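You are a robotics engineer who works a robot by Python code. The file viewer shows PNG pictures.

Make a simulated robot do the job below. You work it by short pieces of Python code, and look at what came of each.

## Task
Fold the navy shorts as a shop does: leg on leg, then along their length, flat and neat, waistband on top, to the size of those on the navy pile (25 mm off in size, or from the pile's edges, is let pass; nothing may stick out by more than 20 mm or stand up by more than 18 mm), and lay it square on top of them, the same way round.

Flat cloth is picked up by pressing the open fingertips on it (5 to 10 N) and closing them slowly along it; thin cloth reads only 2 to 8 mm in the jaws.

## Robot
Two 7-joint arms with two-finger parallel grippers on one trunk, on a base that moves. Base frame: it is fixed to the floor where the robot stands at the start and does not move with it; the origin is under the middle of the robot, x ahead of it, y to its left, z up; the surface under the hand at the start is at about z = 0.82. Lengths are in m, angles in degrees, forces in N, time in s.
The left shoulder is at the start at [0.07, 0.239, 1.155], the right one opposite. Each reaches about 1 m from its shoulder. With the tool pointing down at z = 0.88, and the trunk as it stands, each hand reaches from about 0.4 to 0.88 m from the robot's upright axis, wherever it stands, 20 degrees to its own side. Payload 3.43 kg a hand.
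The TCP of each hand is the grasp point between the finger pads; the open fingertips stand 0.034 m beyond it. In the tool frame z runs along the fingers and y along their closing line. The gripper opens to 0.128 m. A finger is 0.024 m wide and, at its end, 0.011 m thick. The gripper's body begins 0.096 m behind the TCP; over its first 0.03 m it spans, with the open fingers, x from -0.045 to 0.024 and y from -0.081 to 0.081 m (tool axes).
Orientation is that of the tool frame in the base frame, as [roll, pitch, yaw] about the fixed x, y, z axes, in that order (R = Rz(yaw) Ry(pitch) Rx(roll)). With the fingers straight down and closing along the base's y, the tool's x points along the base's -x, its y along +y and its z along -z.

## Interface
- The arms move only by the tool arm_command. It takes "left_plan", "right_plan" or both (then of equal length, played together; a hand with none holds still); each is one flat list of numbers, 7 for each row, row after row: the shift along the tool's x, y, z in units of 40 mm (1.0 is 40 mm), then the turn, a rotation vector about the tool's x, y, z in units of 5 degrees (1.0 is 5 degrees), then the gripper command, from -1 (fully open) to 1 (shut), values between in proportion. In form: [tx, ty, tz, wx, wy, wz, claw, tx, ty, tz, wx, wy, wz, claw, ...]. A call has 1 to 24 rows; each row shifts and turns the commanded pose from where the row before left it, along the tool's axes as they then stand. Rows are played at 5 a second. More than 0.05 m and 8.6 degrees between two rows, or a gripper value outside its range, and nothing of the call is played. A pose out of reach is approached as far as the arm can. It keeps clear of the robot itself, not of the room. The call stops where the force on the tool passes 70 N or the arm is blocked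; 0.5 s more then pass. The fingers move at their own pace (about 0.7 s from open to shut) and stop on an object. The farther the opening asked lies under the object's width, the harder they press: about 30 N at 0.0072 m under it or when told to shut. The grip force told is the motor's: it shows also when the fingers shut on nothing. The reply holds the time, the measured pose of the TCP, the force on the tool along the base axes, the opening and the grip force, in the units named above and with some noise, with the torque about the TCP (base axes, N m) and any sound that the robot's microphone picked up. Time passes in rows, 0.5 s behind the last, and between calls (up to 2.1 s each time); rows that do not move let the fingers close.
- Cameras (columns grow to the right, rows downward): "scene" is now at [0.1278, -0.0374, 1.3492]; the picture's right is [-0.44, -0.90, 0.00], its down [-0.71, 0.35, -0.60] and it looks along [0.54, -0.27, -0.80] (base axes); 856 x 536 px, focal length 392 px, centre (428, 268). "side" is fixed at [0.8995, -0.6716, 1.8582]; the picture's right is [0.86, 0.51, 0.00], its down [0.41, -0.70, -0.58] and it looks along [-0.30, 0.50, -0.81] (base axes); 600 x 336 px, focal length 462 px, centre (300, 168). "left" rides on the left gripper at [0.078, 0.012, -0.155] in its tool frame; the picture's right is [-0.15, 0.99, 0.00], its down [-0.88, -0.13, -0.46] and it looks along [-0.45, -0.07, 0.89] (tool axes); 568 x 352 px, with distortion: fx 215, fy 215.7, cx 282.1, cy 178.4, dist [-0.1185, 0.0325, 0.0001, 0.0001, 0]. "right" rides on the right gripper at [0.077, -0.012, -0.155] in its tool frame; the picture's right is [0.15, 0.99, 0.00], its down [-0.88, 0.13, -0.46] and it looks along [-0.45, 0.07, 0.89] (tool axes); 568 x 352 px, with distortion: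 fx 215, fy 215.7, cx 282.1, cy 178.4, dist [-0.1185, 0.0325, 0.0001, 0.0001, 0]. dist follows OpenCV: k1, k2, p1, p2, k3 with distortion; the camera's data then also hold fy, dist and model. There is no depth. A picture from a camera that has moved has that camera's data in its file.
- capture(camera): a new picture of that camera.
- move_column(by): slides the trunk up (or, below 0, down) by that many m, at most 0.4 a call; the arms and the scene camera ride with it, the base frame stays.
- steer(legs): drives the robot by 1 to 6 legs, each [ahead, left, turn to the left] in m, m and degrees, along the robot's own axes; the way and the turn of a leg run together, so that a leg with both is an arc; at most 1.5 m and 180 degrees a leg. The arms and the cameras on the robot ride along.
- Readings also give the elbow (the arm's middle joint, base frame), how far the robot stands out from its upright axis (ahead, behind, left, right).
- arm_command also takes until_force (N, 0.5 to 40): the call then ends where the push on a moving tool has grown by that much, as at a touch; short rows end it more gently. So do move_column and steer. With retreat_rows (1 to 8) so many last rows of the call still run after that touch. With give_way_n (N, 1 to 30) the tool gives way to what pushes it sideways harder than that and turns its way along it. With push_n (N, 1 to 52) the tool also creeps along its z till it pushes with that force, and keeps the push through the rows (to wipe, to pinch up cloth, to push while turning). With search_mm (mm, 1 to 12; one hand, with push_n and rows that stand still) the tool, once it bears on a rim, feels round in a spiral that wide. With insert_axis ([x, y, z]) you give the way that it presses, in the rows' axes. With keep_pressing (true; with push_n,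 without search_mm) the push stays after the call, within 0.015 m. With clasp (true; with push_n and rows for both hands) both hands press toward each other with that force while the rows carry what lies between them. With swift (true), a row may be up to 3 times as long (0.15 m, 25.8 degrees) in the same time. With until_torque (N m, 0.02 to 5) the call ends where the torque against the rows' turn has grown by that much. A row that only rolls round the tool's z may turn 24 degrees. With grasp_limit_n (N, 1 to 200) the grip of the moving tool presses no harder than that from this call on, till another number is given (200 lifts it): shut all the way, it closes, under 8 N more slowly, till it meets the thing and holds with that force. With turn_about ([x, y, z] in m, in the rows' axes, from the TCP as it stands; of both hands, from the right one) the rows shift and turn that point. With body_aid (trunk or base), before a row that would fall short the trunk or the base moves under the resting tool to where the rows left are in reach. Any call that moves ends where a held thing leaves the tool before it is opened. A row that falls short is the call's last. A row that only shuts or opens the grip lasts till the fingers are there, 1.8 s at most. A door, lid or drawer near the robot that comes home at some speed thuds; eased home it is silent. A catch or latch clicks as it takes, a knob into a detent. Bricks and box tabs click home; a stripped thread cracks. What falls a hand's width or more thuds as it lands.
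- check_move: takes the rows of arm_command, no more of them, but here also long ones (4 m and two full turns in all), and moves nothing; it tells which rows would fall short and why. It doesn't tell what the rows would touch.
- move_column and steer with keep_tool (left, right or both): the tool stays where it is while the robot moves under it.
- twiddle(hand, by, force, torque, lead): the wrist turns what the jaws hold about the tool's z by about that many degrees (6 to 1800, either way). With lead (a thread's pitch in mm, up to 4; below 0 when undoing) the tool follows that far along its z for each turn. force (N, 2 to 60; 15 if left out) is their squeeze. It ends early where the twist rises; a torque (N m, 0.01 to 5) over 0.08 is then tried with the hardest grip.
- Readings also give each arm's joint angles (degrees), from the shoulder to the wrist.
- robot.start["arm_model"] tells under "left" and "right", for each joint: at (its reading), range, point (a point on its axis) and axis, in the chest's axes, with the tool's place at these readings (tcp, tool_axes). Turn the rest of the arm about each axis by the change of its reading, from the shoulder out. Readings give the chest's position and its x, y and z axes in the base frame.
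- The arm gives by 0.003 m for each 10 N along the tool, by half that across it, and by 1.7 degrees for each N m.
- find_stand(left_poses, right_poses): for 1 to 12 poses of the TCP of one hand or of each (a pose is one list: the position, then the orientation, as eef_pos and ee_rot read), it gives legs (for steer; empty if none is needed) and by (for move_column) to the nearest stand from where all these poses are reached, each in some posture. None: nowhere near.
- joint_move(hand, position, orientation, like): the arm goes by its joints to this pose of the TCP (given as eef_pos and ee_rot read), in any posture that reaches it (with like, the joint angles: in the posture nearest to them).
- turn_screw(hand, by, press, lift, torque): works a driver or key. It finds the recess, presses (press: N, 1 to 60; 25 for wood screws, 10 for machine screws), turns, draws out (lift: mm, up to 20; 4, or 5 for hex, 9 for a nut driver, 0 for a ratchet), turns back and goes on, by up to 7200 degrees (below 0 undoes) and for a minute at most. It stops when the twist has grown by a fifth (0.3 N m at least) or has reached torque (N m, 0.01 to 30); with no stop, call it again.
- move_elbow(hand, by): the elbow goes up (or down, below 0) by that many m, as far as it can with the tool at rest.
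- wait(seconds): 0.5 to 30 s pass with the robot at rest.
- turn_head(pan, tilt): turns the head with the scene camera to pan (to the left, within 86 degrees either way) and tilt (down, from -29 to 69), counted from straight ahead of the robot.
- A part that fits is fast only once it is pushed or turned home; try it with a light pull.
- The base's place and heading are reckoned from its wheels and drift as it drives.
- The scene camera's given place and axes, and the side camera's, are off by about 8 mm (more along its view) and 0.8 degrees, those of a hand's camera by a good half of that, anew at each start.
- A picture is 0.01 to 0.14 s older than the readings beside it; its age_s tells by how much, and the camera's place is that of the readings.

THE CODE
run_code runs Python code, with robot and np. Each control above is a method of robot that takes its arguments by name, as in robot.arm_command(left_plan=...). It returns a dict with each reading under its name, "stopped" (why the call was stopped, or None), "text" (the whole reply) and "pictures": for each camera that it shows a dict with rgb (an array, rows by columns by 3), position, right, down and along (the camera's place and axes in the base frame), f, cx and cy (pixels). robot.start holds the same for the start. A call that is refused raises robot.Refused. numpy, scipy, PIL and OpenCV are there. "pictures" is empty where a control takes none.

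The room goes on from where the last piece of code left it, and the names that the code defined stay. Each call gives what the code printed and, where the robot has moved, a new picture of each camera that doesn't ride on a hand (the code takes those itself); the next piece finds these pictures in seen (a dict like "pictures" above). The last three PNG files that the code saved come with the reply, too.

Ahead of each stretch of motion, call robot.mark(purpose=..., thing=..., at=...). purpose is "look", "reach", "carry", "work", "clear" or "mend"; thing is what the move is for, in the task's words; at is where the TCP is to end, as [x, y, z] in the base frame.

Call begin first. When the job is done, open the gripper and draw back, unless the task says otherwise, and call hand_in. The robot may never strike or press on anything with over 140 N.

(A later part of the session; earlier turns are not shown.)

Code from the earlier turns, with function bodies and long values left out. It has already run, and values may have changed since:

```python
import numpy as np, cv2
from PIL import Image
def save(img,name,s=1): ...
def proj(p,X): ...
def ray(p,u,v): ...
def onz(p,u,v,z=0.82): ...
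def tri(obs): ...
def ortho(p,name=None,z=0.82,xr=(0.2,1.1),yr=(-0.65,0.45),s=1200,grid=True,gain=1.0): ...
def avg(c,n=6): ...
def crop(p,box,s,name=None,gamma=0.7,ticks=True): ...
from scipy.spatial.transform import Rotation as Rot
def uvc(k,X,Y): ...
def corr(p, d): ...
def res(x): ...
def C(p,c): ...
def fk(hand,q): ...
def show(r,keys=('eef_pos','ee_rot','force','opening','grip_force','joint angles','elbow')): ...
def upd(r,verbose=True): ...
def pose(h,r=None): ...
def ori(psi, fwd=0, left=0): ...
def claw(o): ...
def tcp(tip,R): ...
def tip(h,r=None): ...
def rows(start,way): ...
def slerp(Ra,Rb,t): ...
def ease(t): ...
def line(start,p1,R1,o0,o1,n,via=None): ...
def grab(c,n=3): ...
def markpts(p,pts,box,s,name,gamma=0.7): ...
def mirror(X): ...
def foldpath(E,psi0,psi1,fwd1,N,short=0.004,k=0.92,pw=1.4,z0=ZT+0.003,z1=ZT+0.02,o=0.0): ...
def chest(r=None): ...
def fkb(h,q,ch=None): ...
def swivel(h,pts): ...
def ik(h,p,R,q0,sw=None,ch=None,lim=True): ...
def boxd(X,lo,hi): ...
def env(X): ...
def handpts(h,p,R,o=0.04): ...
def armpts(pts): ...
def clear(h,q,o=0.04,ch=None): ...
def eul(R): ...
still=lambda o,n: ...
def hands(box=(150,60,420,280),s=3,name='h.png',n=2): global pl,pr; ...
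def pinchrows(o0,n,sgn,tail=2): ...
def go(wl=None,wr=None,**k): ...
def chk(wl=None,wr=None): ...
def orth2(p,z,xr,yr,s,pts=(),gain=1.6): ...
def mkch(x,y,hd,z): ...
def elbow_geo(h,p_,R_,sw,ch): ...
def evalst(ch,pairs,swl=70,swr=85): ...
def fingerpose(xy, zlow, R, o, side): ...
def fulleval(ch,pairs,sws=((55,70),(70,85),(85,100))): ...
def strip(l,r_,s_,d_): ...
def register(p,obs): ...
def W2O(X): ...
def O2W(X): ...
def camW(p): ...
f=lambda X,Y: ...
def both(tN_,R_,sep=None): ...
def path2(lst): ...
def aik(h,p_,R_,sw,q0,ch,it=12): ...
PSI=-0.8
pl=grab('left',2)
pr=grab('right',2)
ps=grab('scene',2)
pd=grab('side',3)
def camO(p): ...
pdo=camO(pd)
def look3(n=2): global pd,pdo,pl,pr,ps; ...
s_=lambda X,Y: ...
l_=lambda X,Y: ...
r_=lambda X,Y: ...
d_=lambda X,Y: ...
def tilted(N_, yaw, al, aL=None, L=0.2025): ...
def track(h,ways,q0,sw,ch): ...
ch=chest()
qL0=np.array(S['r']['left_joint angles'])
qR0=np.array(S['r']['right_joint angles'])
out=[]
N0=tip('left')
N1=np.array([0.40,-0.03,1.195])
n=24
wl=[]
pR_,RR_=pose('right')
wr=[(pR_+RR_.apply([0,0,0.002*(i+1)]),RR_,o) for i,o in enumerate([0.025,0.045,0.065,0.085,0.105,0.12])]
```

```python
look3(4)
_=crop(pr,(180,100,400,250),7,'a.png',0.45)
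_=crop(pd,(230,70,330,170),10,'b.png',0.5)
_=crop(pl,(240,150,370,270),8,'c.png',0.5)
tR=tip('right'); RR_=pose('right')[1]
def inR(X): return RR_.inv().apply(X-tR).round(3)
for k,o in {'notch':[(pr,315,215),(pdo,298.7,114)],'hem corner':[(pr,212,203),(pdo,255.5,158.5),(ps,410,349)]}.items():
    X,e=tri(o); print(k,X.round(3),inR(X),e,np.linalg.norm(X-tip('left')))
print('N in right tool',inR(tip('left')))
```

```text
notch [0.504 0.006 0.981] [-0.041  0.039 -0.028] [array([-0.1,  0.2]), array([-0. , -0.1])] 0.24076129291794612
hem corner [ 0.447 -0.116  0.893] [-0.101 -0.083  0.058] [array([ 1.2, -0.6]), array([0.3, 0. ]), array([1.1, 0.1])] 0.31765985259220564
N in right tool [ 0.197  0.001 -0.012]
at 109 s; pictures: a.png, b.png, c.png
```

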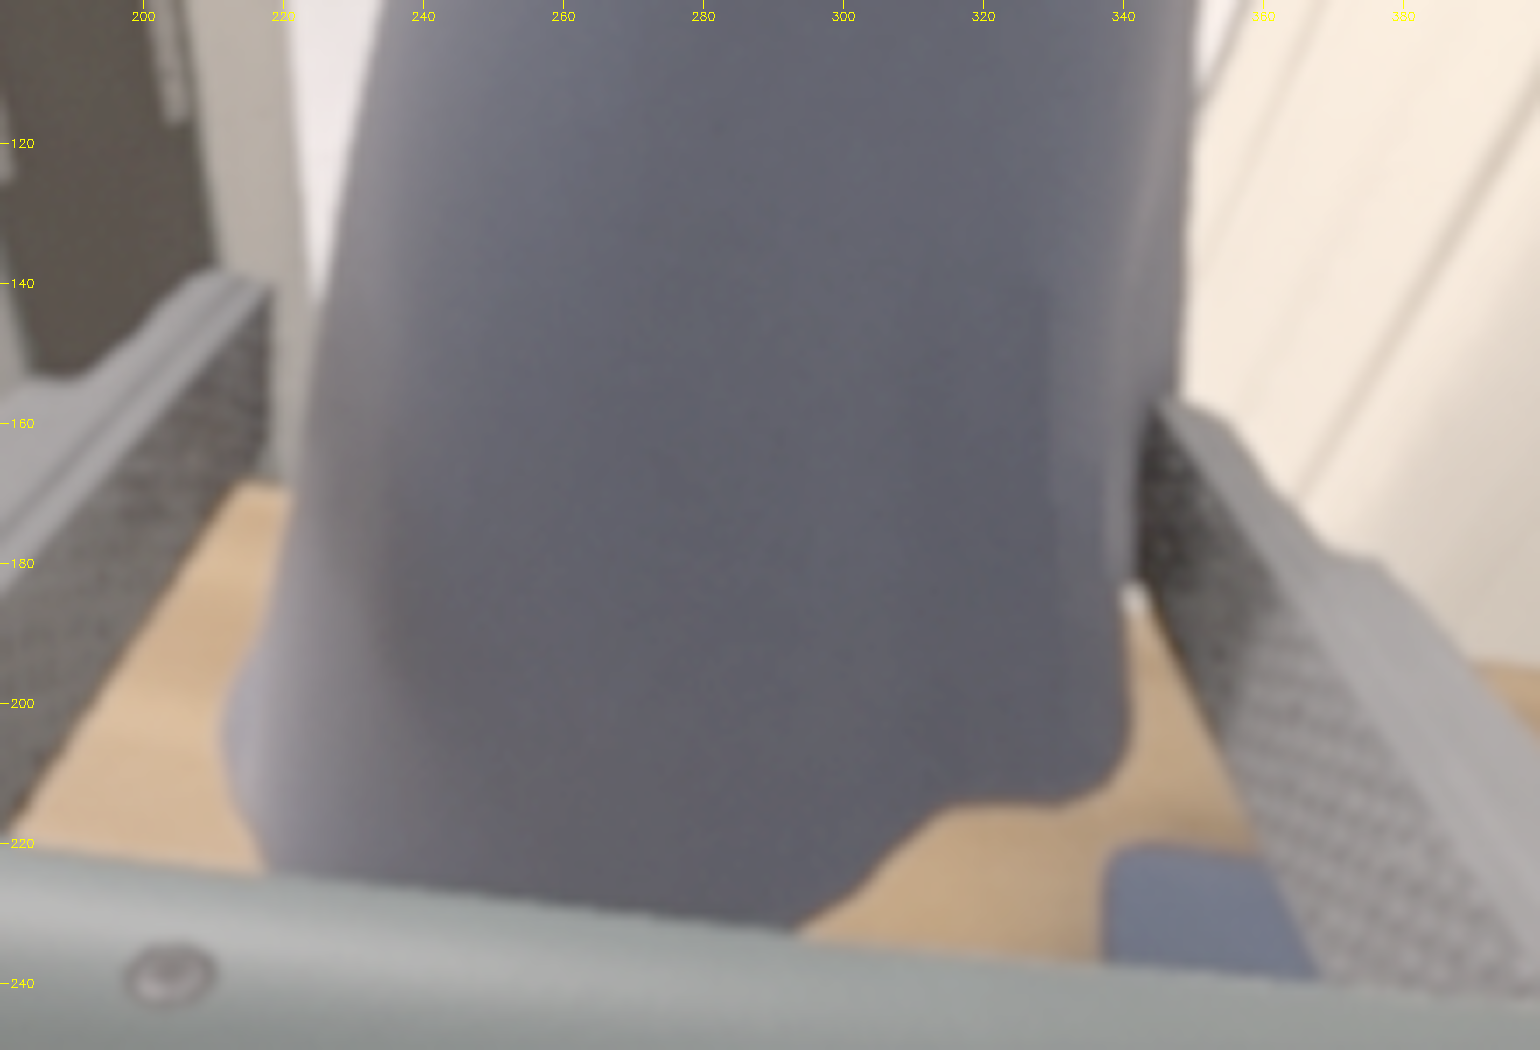

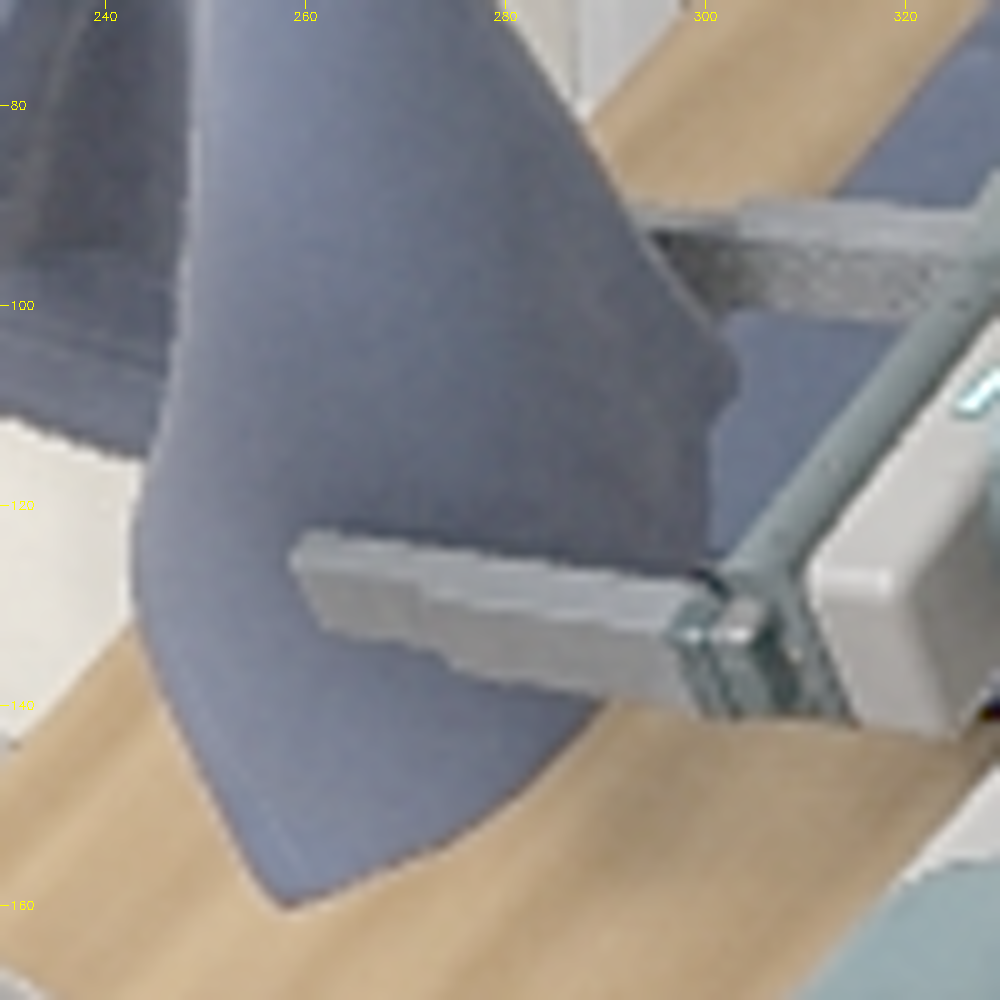

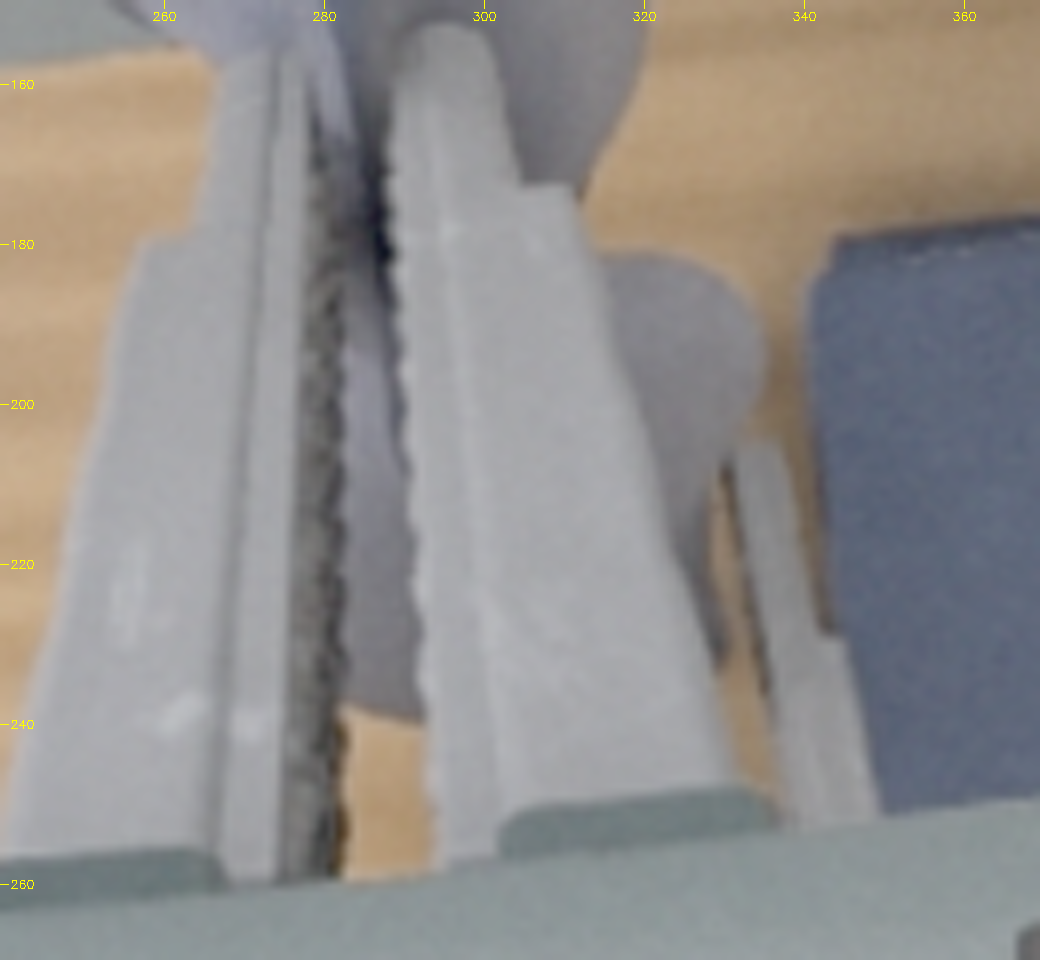

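```python
tN=tip('left'); pL_,RL_=pose('left'); pR_,RR_=pose('right')
def orbit(p_,R_,c,deg):
    Rz=Rot.from_euler('z',deg,degrees=True); return c+Rz.apply(p_-c),Rz*R_
n=8; wl=[];wr=[]
for i in range(1,n+1):
    t=ease(i/n)*.5+.5*i/n
    wl.append(orbit(pL_,RL_,tN,-19*t)+(0,))
    a,b=orbit(pR_,RR_,tN,14*t); wr.append((a+b.apply([0,-0.004*t,0]),b,0.128))
if chk(wl,wr): r=go(wl,wr)
look3(3)
_=crop(pr,(180,100,400,250),5,'a.png',0.45)
_=crop(pd,(200,10,340,180),6,'b.png',0.5)
Image.fromarray(np.hstack([crop(pl,(200,60,400,280),4,gamma=.5),crop(ps,(240,210,480,430),4,gamma=.55)])).save('c.png')
```

```text
every row is in reach
t 111.8 stopped: None
  left {'eef_pos': [0.4168, -0.0359, 1.2254], 'ee_rot': [-179.2, -30.2, 159.9], 'force': [-0.9, -0.7, -2.2], 'opening': 0.007, 'grip_force': 13.9, 'joint angles': [111.2, -5.7, -96.4, 88.2, -53.6, 108.8, -150.4], 'elbow': [0.276, 0.152, 1.464]}
  right {'eef_pos': [0.4927, -0.0125, 1.0213], 'ee_rot': [-178.9, -68.2, -167.2], 'force': [-0.3, -3.3, -2.9], 'opening': 0.1278, 'grip_force': 0.0, 'joint angles': [66.1, 28.2, -78.2, 72.2, -44.6, 103.8, -102.4], 'elbow': [0.648, -0.293, 1.161]}
  base [0.0508, -0.288, 43.2] chest [0.0558, -0.2849, 1.3136] out [0.76, 0.3, 0.3, 0.5]
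at 113 s; pictures: scene, side, a.png, b.png, c.png
```

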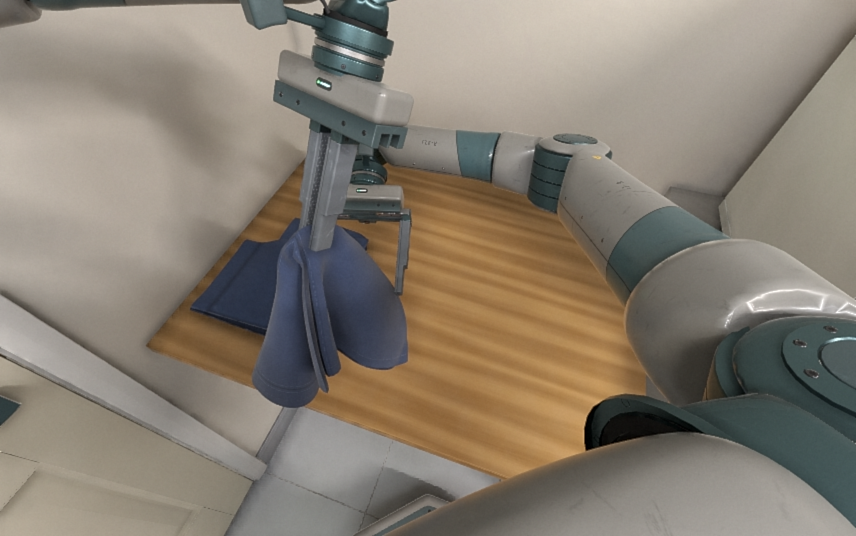

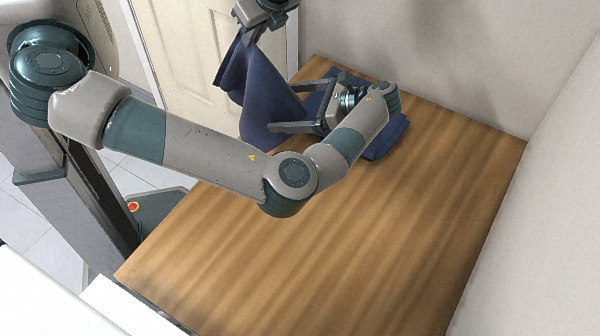

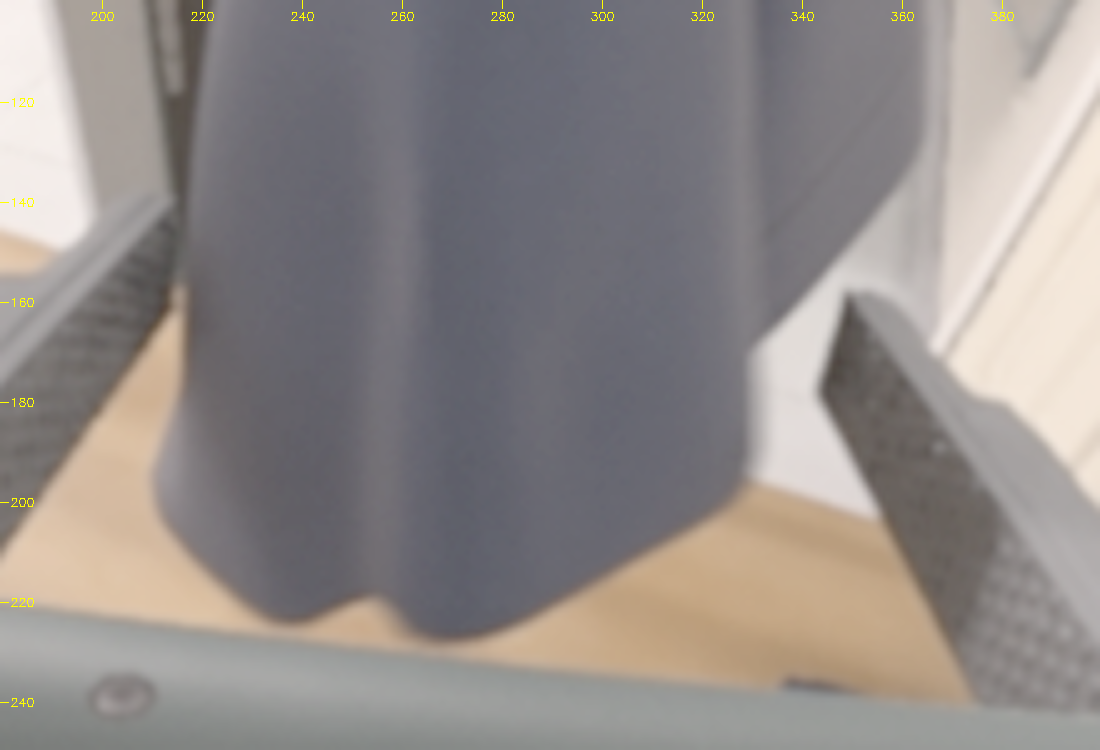

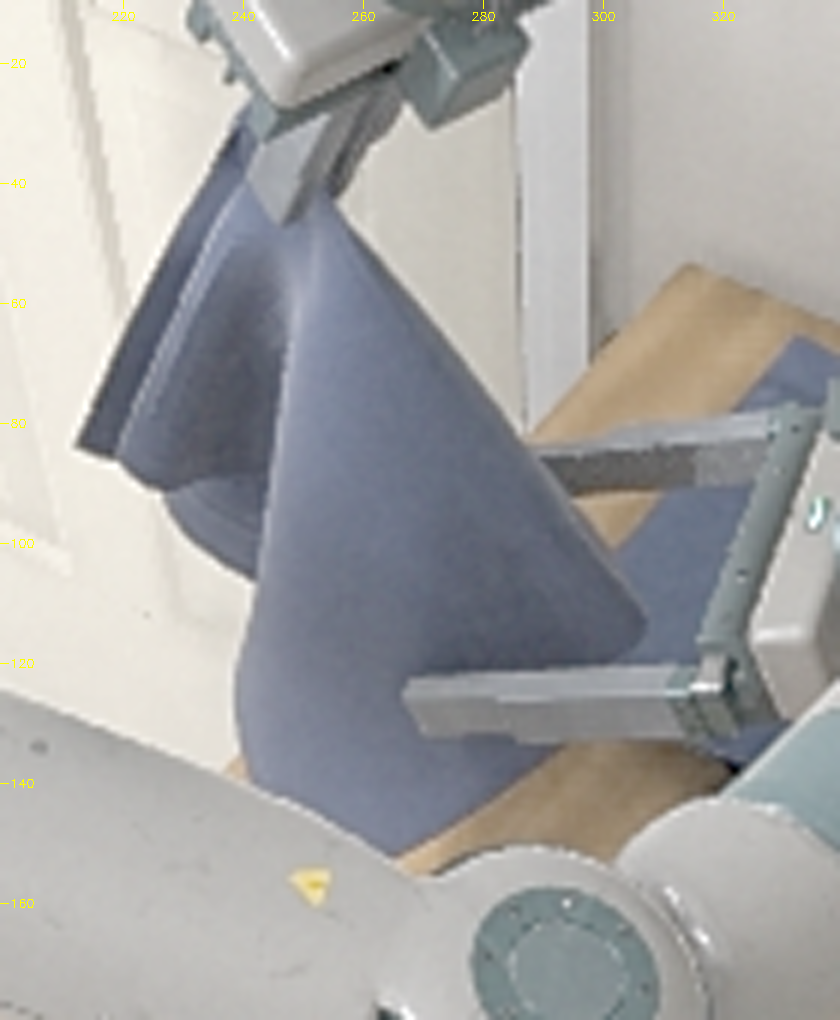

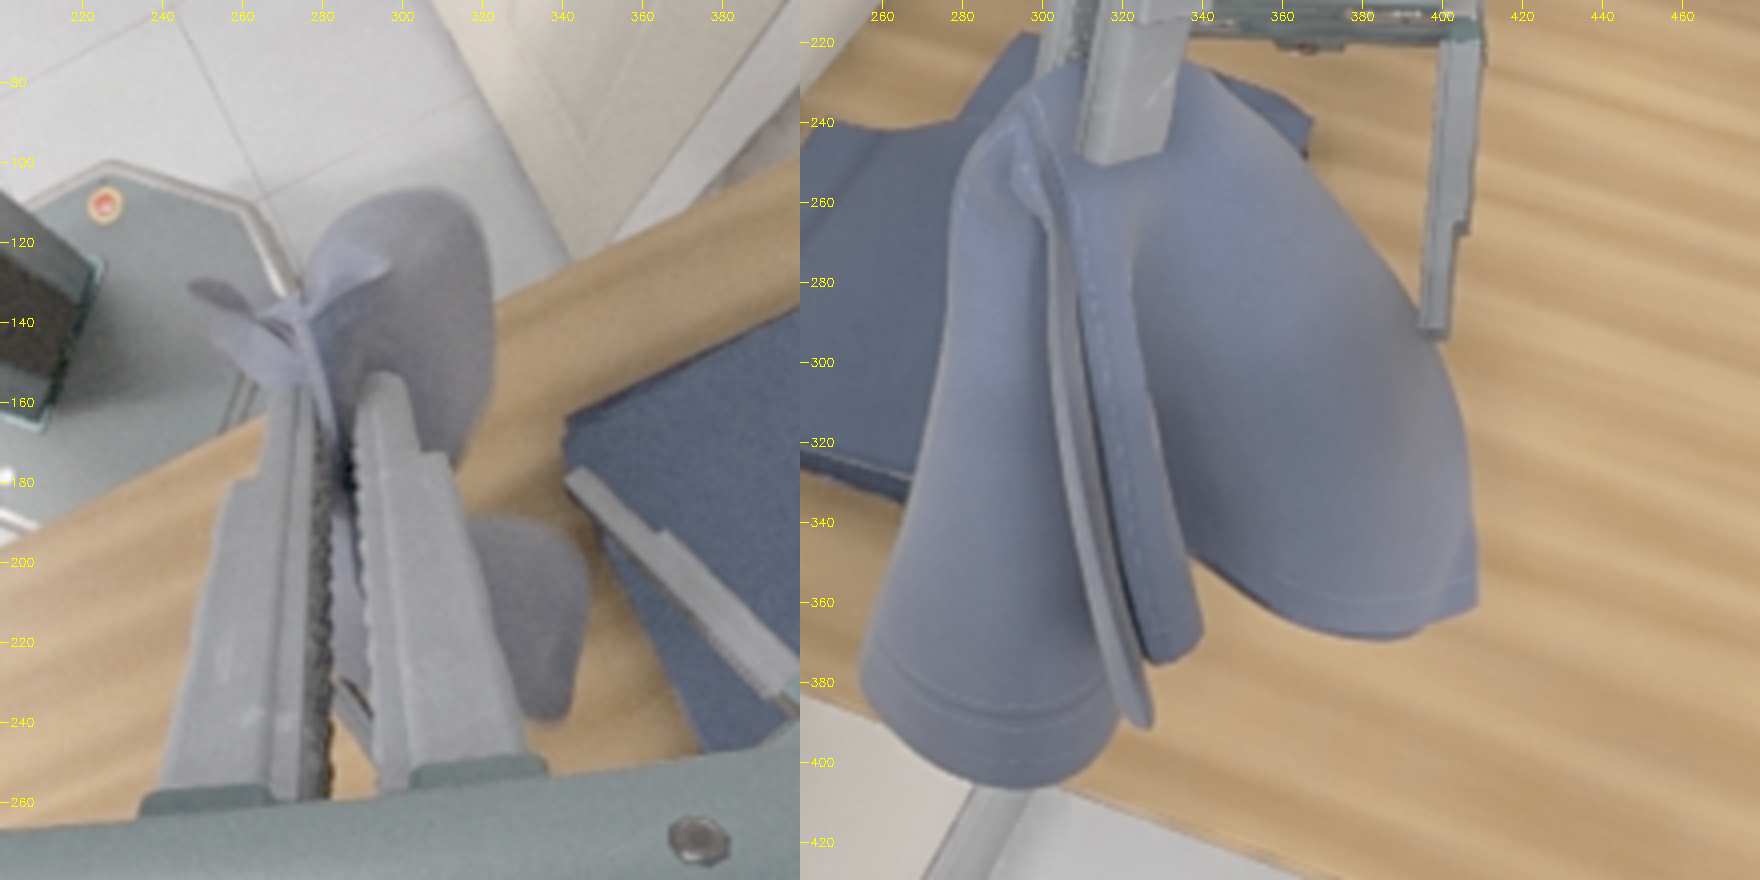

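```python
tR=tip('right'); pR_,RR_=pose('right')
X,e=tri([(pr,268,227),(pdo,306.5,115),(pl,337,239)]); print('apex',X.round(3),inR(X),e)
ap=inR(X); dy=float(np.clip(ap[1]+0.002,-0.012,0.0)); dz=-float(np.clip(-ap[2]-0.036,0,0.015)); print(dy,dz)
wr=[]
for i,o in enumerate([0.118,0.106,0.094,0.082,0.07,0.058,0.046,0.034,0.022,0.01,0,0,0]):
    t=min(1,(i+1)/3); wr.append((pR_+RR_.apply([0.0005*i*0+0.0,dy*t,dz*t])+RR_.apply([-0.0001*(i+1),0,0]),RR_,o))
r=go(None,wr)
look3(3)
_=crop(pr,(160,40,420,260),4,'a.png',0.45)
_=crop(pd,(200,10,340,180),6,'b.png',0.5)
Image.fromarray(np.hstack([crop(pl,(200,60,400,280),4,gamma=.5),crop(ps,(240,210,480,430),4,gamma=.55)])).save('c.png')
```

```text
apex [ 0.534 -0.008  1.007] [-0.029 -0.006 -0.066] [array([ 0.3, -0. ]), array([-0.4,  0.2]), array([0.5, 0.3])]
-0.004 -0.015
t 122.5 stopped: None
  left {'eef_pos': [0.4164, -0.0355, 1.2249], 'ee_rot': [-179.2, -30.2, 159.9], 'force': [-0.9, -0.5, -1.5], 'opening': 0.007, 'grip_force': 14.0, 'joint angles': [111.2, -5.6, -96.4, 88.3, -53.6, 108.8, -150.4], 'elbow': [0.276, 0.152, 1.463]}
  right {'eef_pos': [0.5077, -0.0133, 1.0259], 'ee_rot': [-178.7, -68.3, -167.4], 'force': [0.8, -3.5, -2.9], 'opening': 0.0108, 'grip_force': 27.4, 'joint angles': [66.7, 28.1, -77.8, 69.7, -44.5, 106.1, -103.4], 'elbow': [0.649, -0.291, 1.165]}
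  base [0.0508, -0.288, 43.2] chest [0.0559, -0.2849, 1.3136] out [0.77, 0.3, 0.3, 0.5]
at 123 s; pictures: scene, side, a.png, b.png, c.png
```

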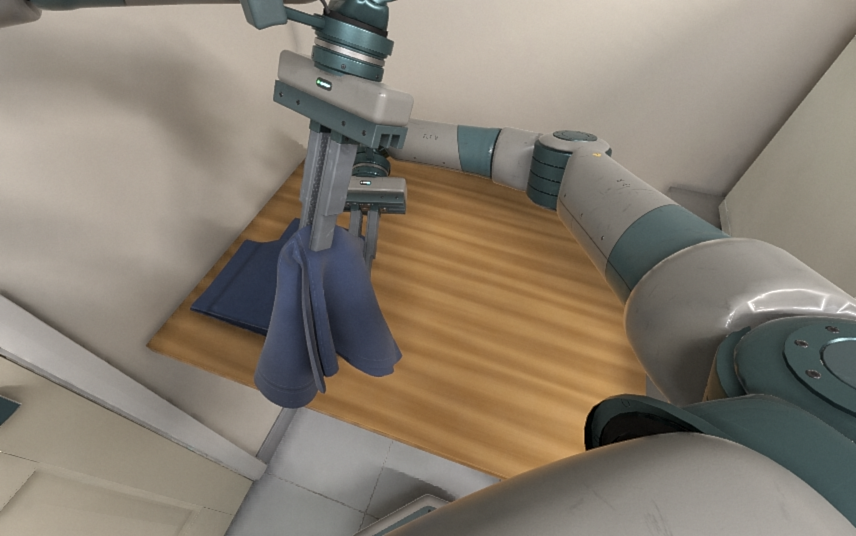

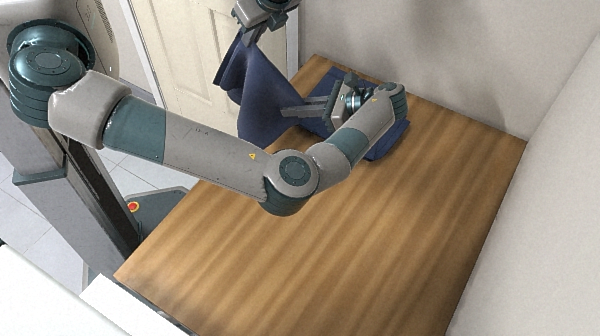

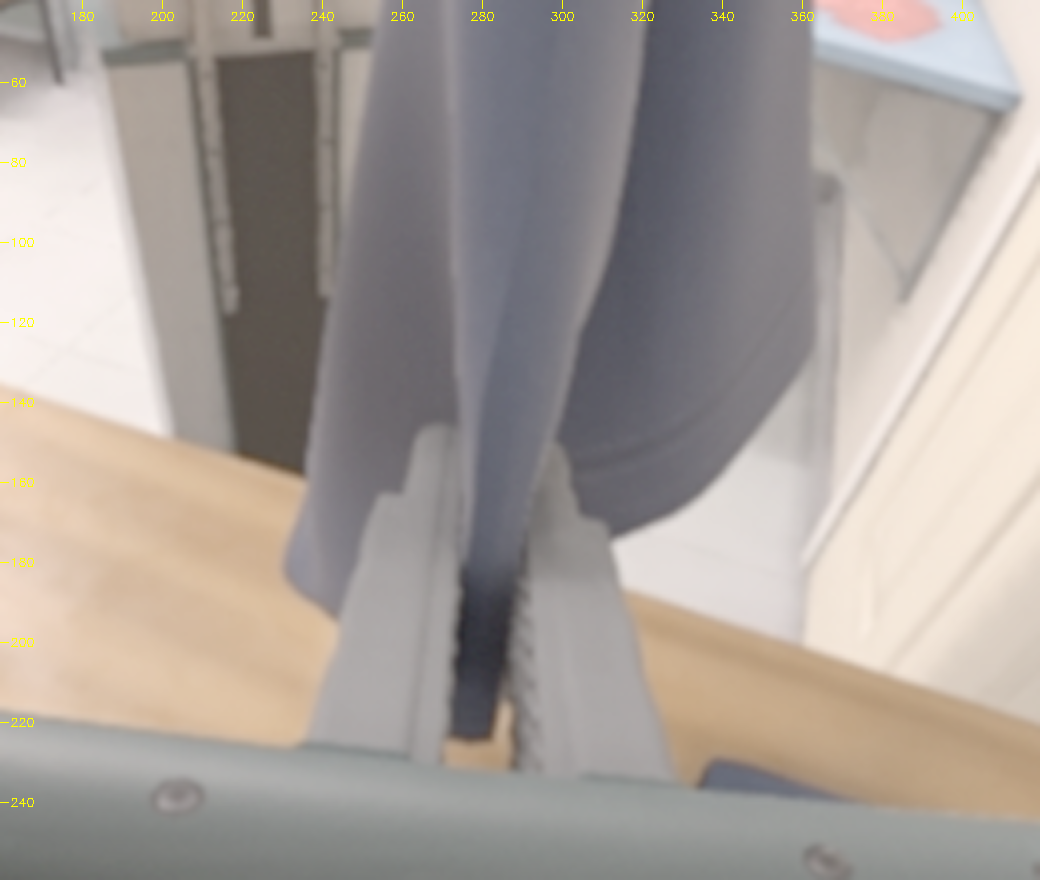

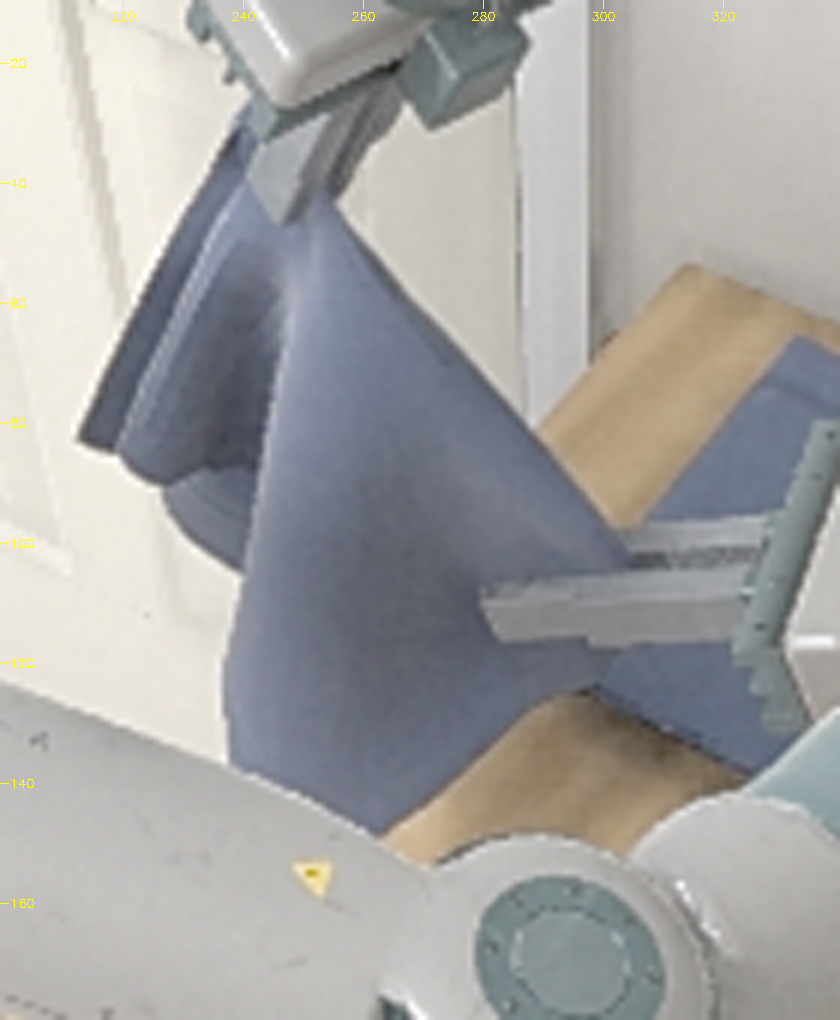

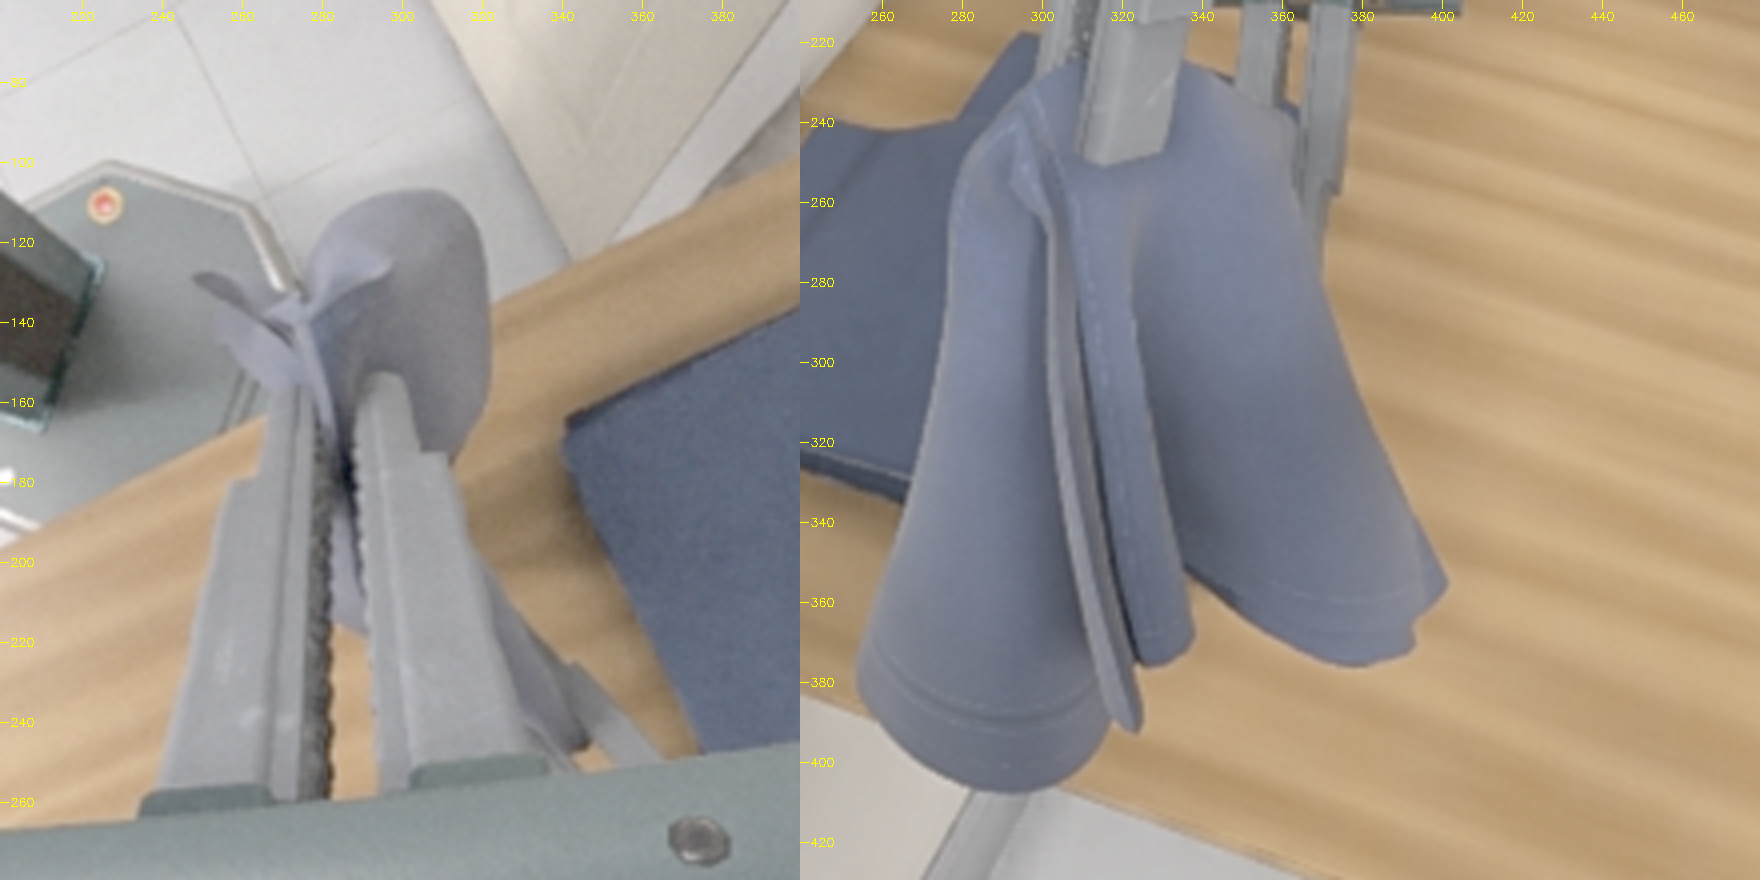

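```python
tN0=tip('left'); tF0=tip('right'); RL_=pose('left')[1]; RR_=pose('right')[1]; D0=tF0-tN0; print(D0,np.linalg.norm(D0))
def lay(N_,thL,thR=None,thD=None,dx=0.196,dep=0.041,psi=-0.8):
    thR=thL if thR is None else thR; thD=thL*0.6 if thD is None else thD
    Ra=ori(psi,0,thL); Rb=Rot.from_euler('x',thR,degrees=True)*Rot.from_euler('y',12,degrees=True)*ori(psi)
    F_=np.array(N_)+[dx,-0.002+dep*np.sin(np.radians(thD)),-dep*np.cos(np.radians(thD))]
    return np.array(N_,float),Ra,F_,Rb
def W(N_,Ra,F_,Rb,oL=0,oR=0): return (tcp(N_,Ra),Ra,oL),(tcp(F_,Rb),Rb,oR)
N1,Ra1,F1,Rb1=lay([0.46,0.14,1.17],15); D1=F1-N1
ax=np.cross(D0,D1); ang=np.arctan2(np.linalg.norm(ax),D0@D1); ax/=np.linalg.norm(ax)
n=18; wl=[];wr=[]
for i in range(1,n+1):
    t=ease(i/n)*.7+.3*i/n
    D=Rot.from_rotvec(ax*ang*t).apply(D0)*(1+(np.linalg.norm(D1)/np.linalg.norm(D0)-1)*t)
    N_=tN0+(N1-tN0)*np.array([t,t**1.5,t*t]); a,b=W(N_,slerp(RL_,Ra1,t),N_+D,slerp(RR_,Rb1,t)); wl.append(a); wr.append(b)
robot.mark(purpose='carry',thing='folded navy shorts to the navy pile',at=[0.66,0.11,0.885])
if chk(wl,wr): r=go(wl,wr)
look3(1)
_=crop(ps,(140,70,420,370),4,'a.png',0.55)
Image.fromarray(np.hstack([crop(pl,(160,40,400,280),3,gamma=.55),crop(pr,(160,0,400,240),3,gamma=.55)])).save('b.png')
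_=crop(pd,(250,0,450,190),5,'c.png',0.55)
```

```text
[ 0.077  0.009 -0.182] 0.19794891647187154
every row is in reach
t 126.8 stopped: None
  left {'eef_pos': [0.4591, 0.1313, 1.2037], 'ee_rot': [164.8, 0.0, 179.0], 'force': [-0.2, -0.6, -1.4], 'opening': 0.007, 'grip_force': 14.0, 'joint angles': [113.7, 13.5, -101.9, 100.3, -80.4, 90.0, -140.7], 'elbow': [0.174, 0.253, 1.478]}
  right {'eef_pos': [0.6622, 0.1367, 1.1613], 'ee_rot': [165.0, -11.8, -177.8], 'force': [0.1, 0.0, -1.4], 'opening': 0.011, 'grip_force': 27.2, 'joint angles': [92.1, 26.3, -81.4, 71.6, -79.1, 84.9, -91.5], 'elbow': [0.6651, -0.258, 1.333]}
  base [0.0508, -0.2879, 43.2] chest [0.0556, -0.2839, 1.3135] out [0.8, 0.3, 0.37, 0.48]
at 127 s; pictures: scene, side, a.png, b.png, c.png
```

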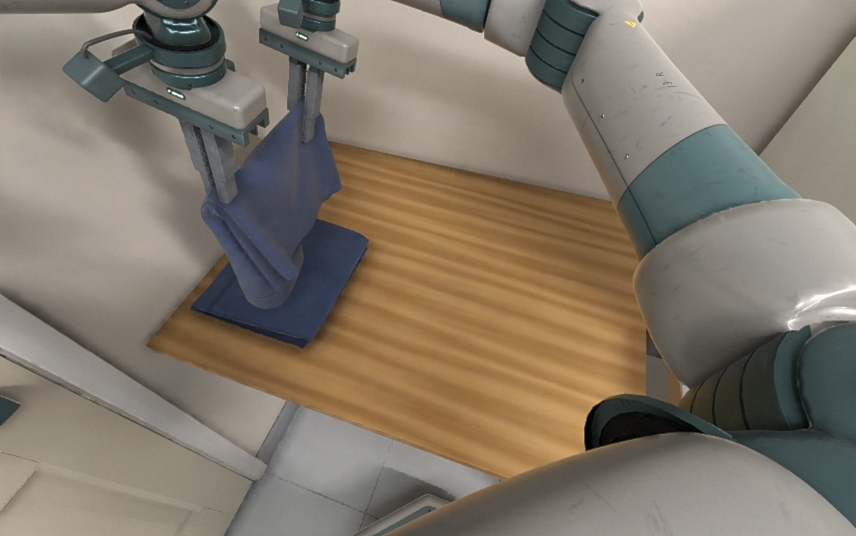

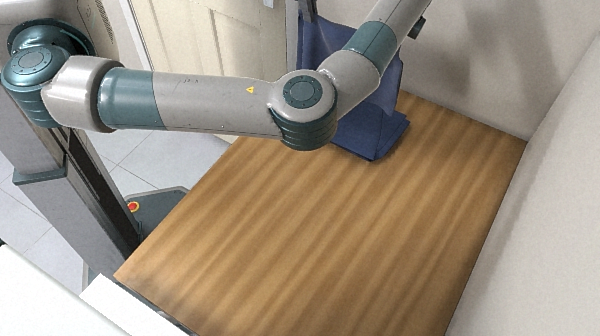

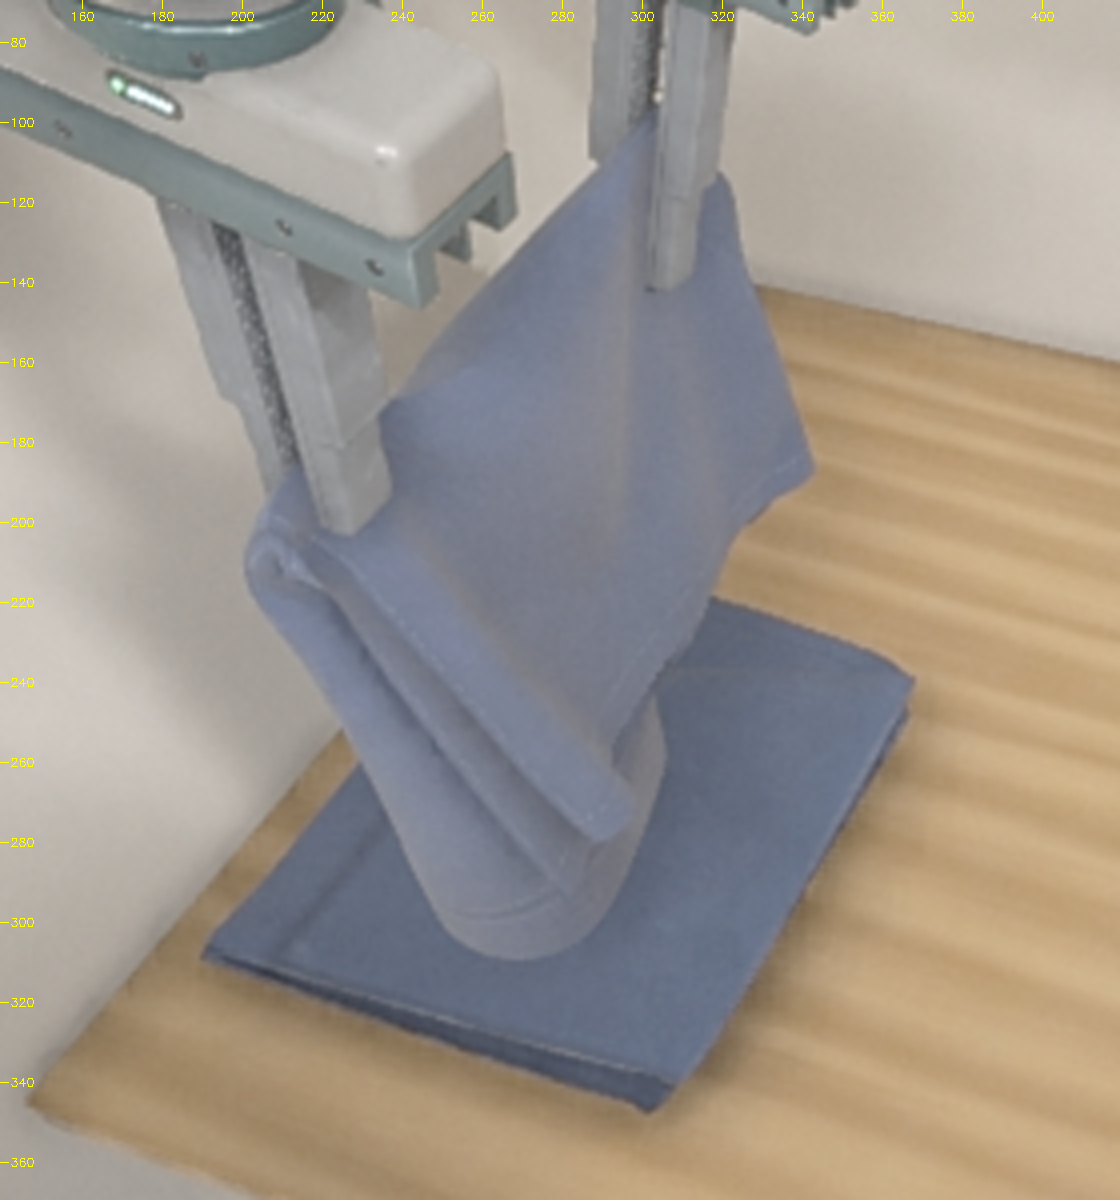

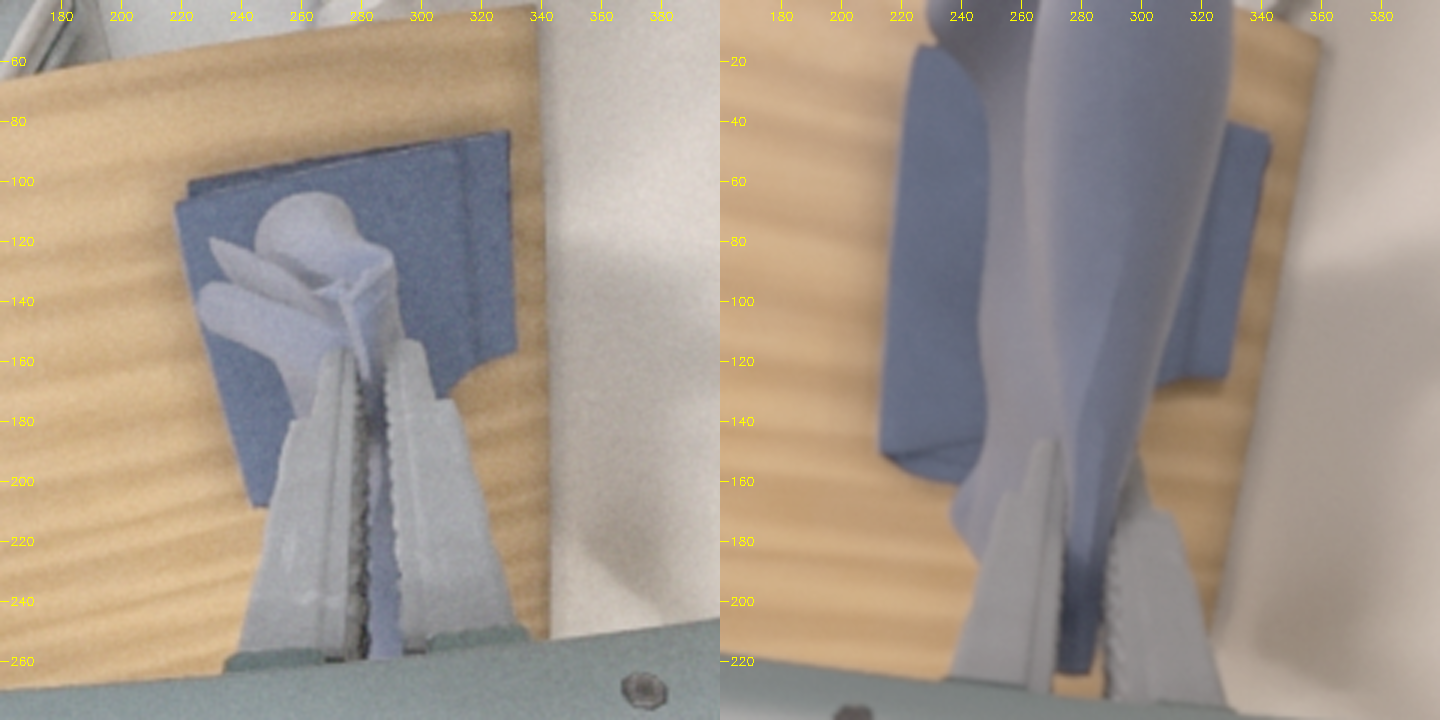

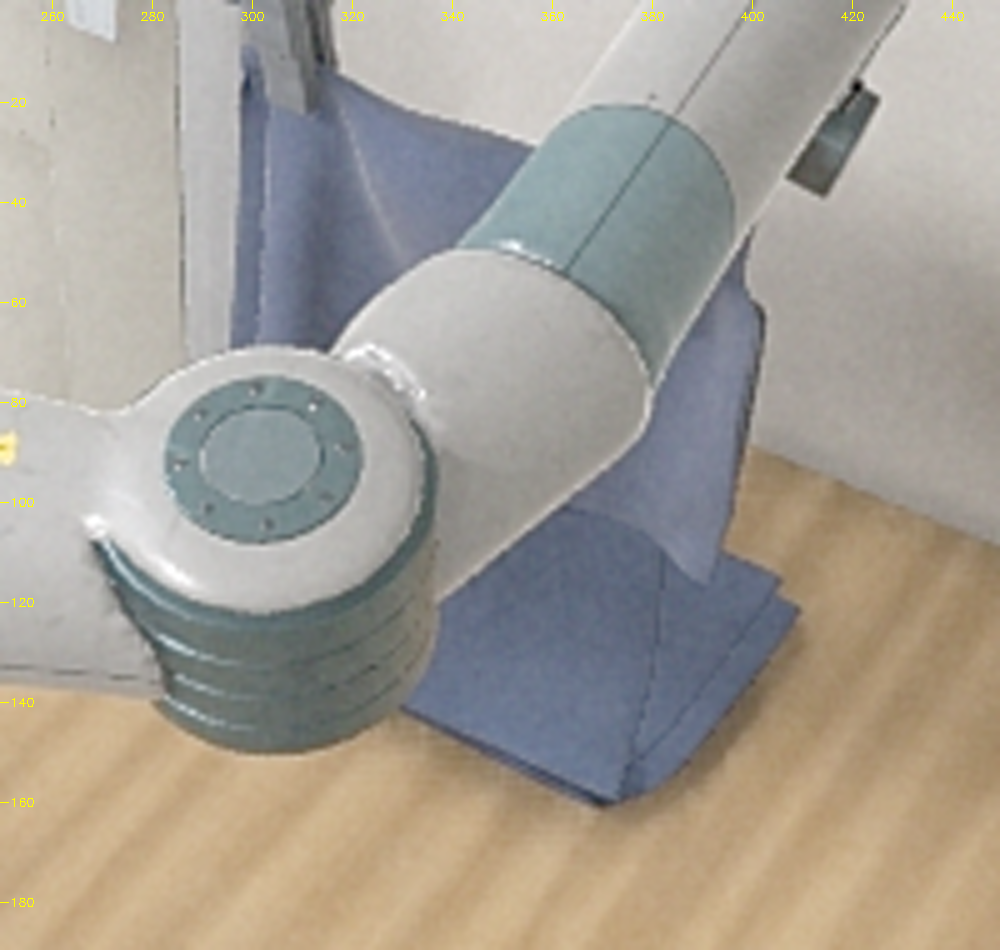

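```python
look3(4)
_=crop(ps,(220,150,360,320),8,'a.png',0.5)
Image.fromarray(np.hstack([crop(pl,(210,90,320,190),8,gamma=.5),crop(pd,(340,30,430,130),8,gamma=.5)])).save('b.png')
tN=tip('left'); print(tN,tip('right'))
for k,o in {'hem inner lower':[(ps,283,298),(pl,229,119)],'hem inner upper':[(ps,290,279),(pl,229,134)],'hem outer':[(ps,343,186.5),(pdo,391,116),(pr,236,170)],'band near':[(ps,267,309.5),(pl,264,103.5)]}.items():
    X,e=tri(o); print(k,X.round(3),(X-tN).round(3),e)
```

```text
[0.459 0.14  1.171] [0.655 0.145 1.129]
hem inner lower [0.436 0.102 0.973] [-0.023 -0.038 -0.198] [array([ 0.8, -0.6]), array([ 0.2, -0.9])]
hem inner upper [0.457 0.095 0.999] [-0.002 -0.045 -0.172] [array([-0.4,  0.4]), array([-0.1,  0.6])]
hem outer [0.707 0.118 0.983] [ 0.248 -0.023 -0.188] [array([0.2, 0.3]), array([-0.7, -0.1]), array([0.5, 1.2])]
band near [0.441 0.176 0.883] [-0.018  0.036 -0.288] [array([-3.1,  1.8]), array([-1.1,  2.8])]
at 128 s; pictures: a.png, b.png
```

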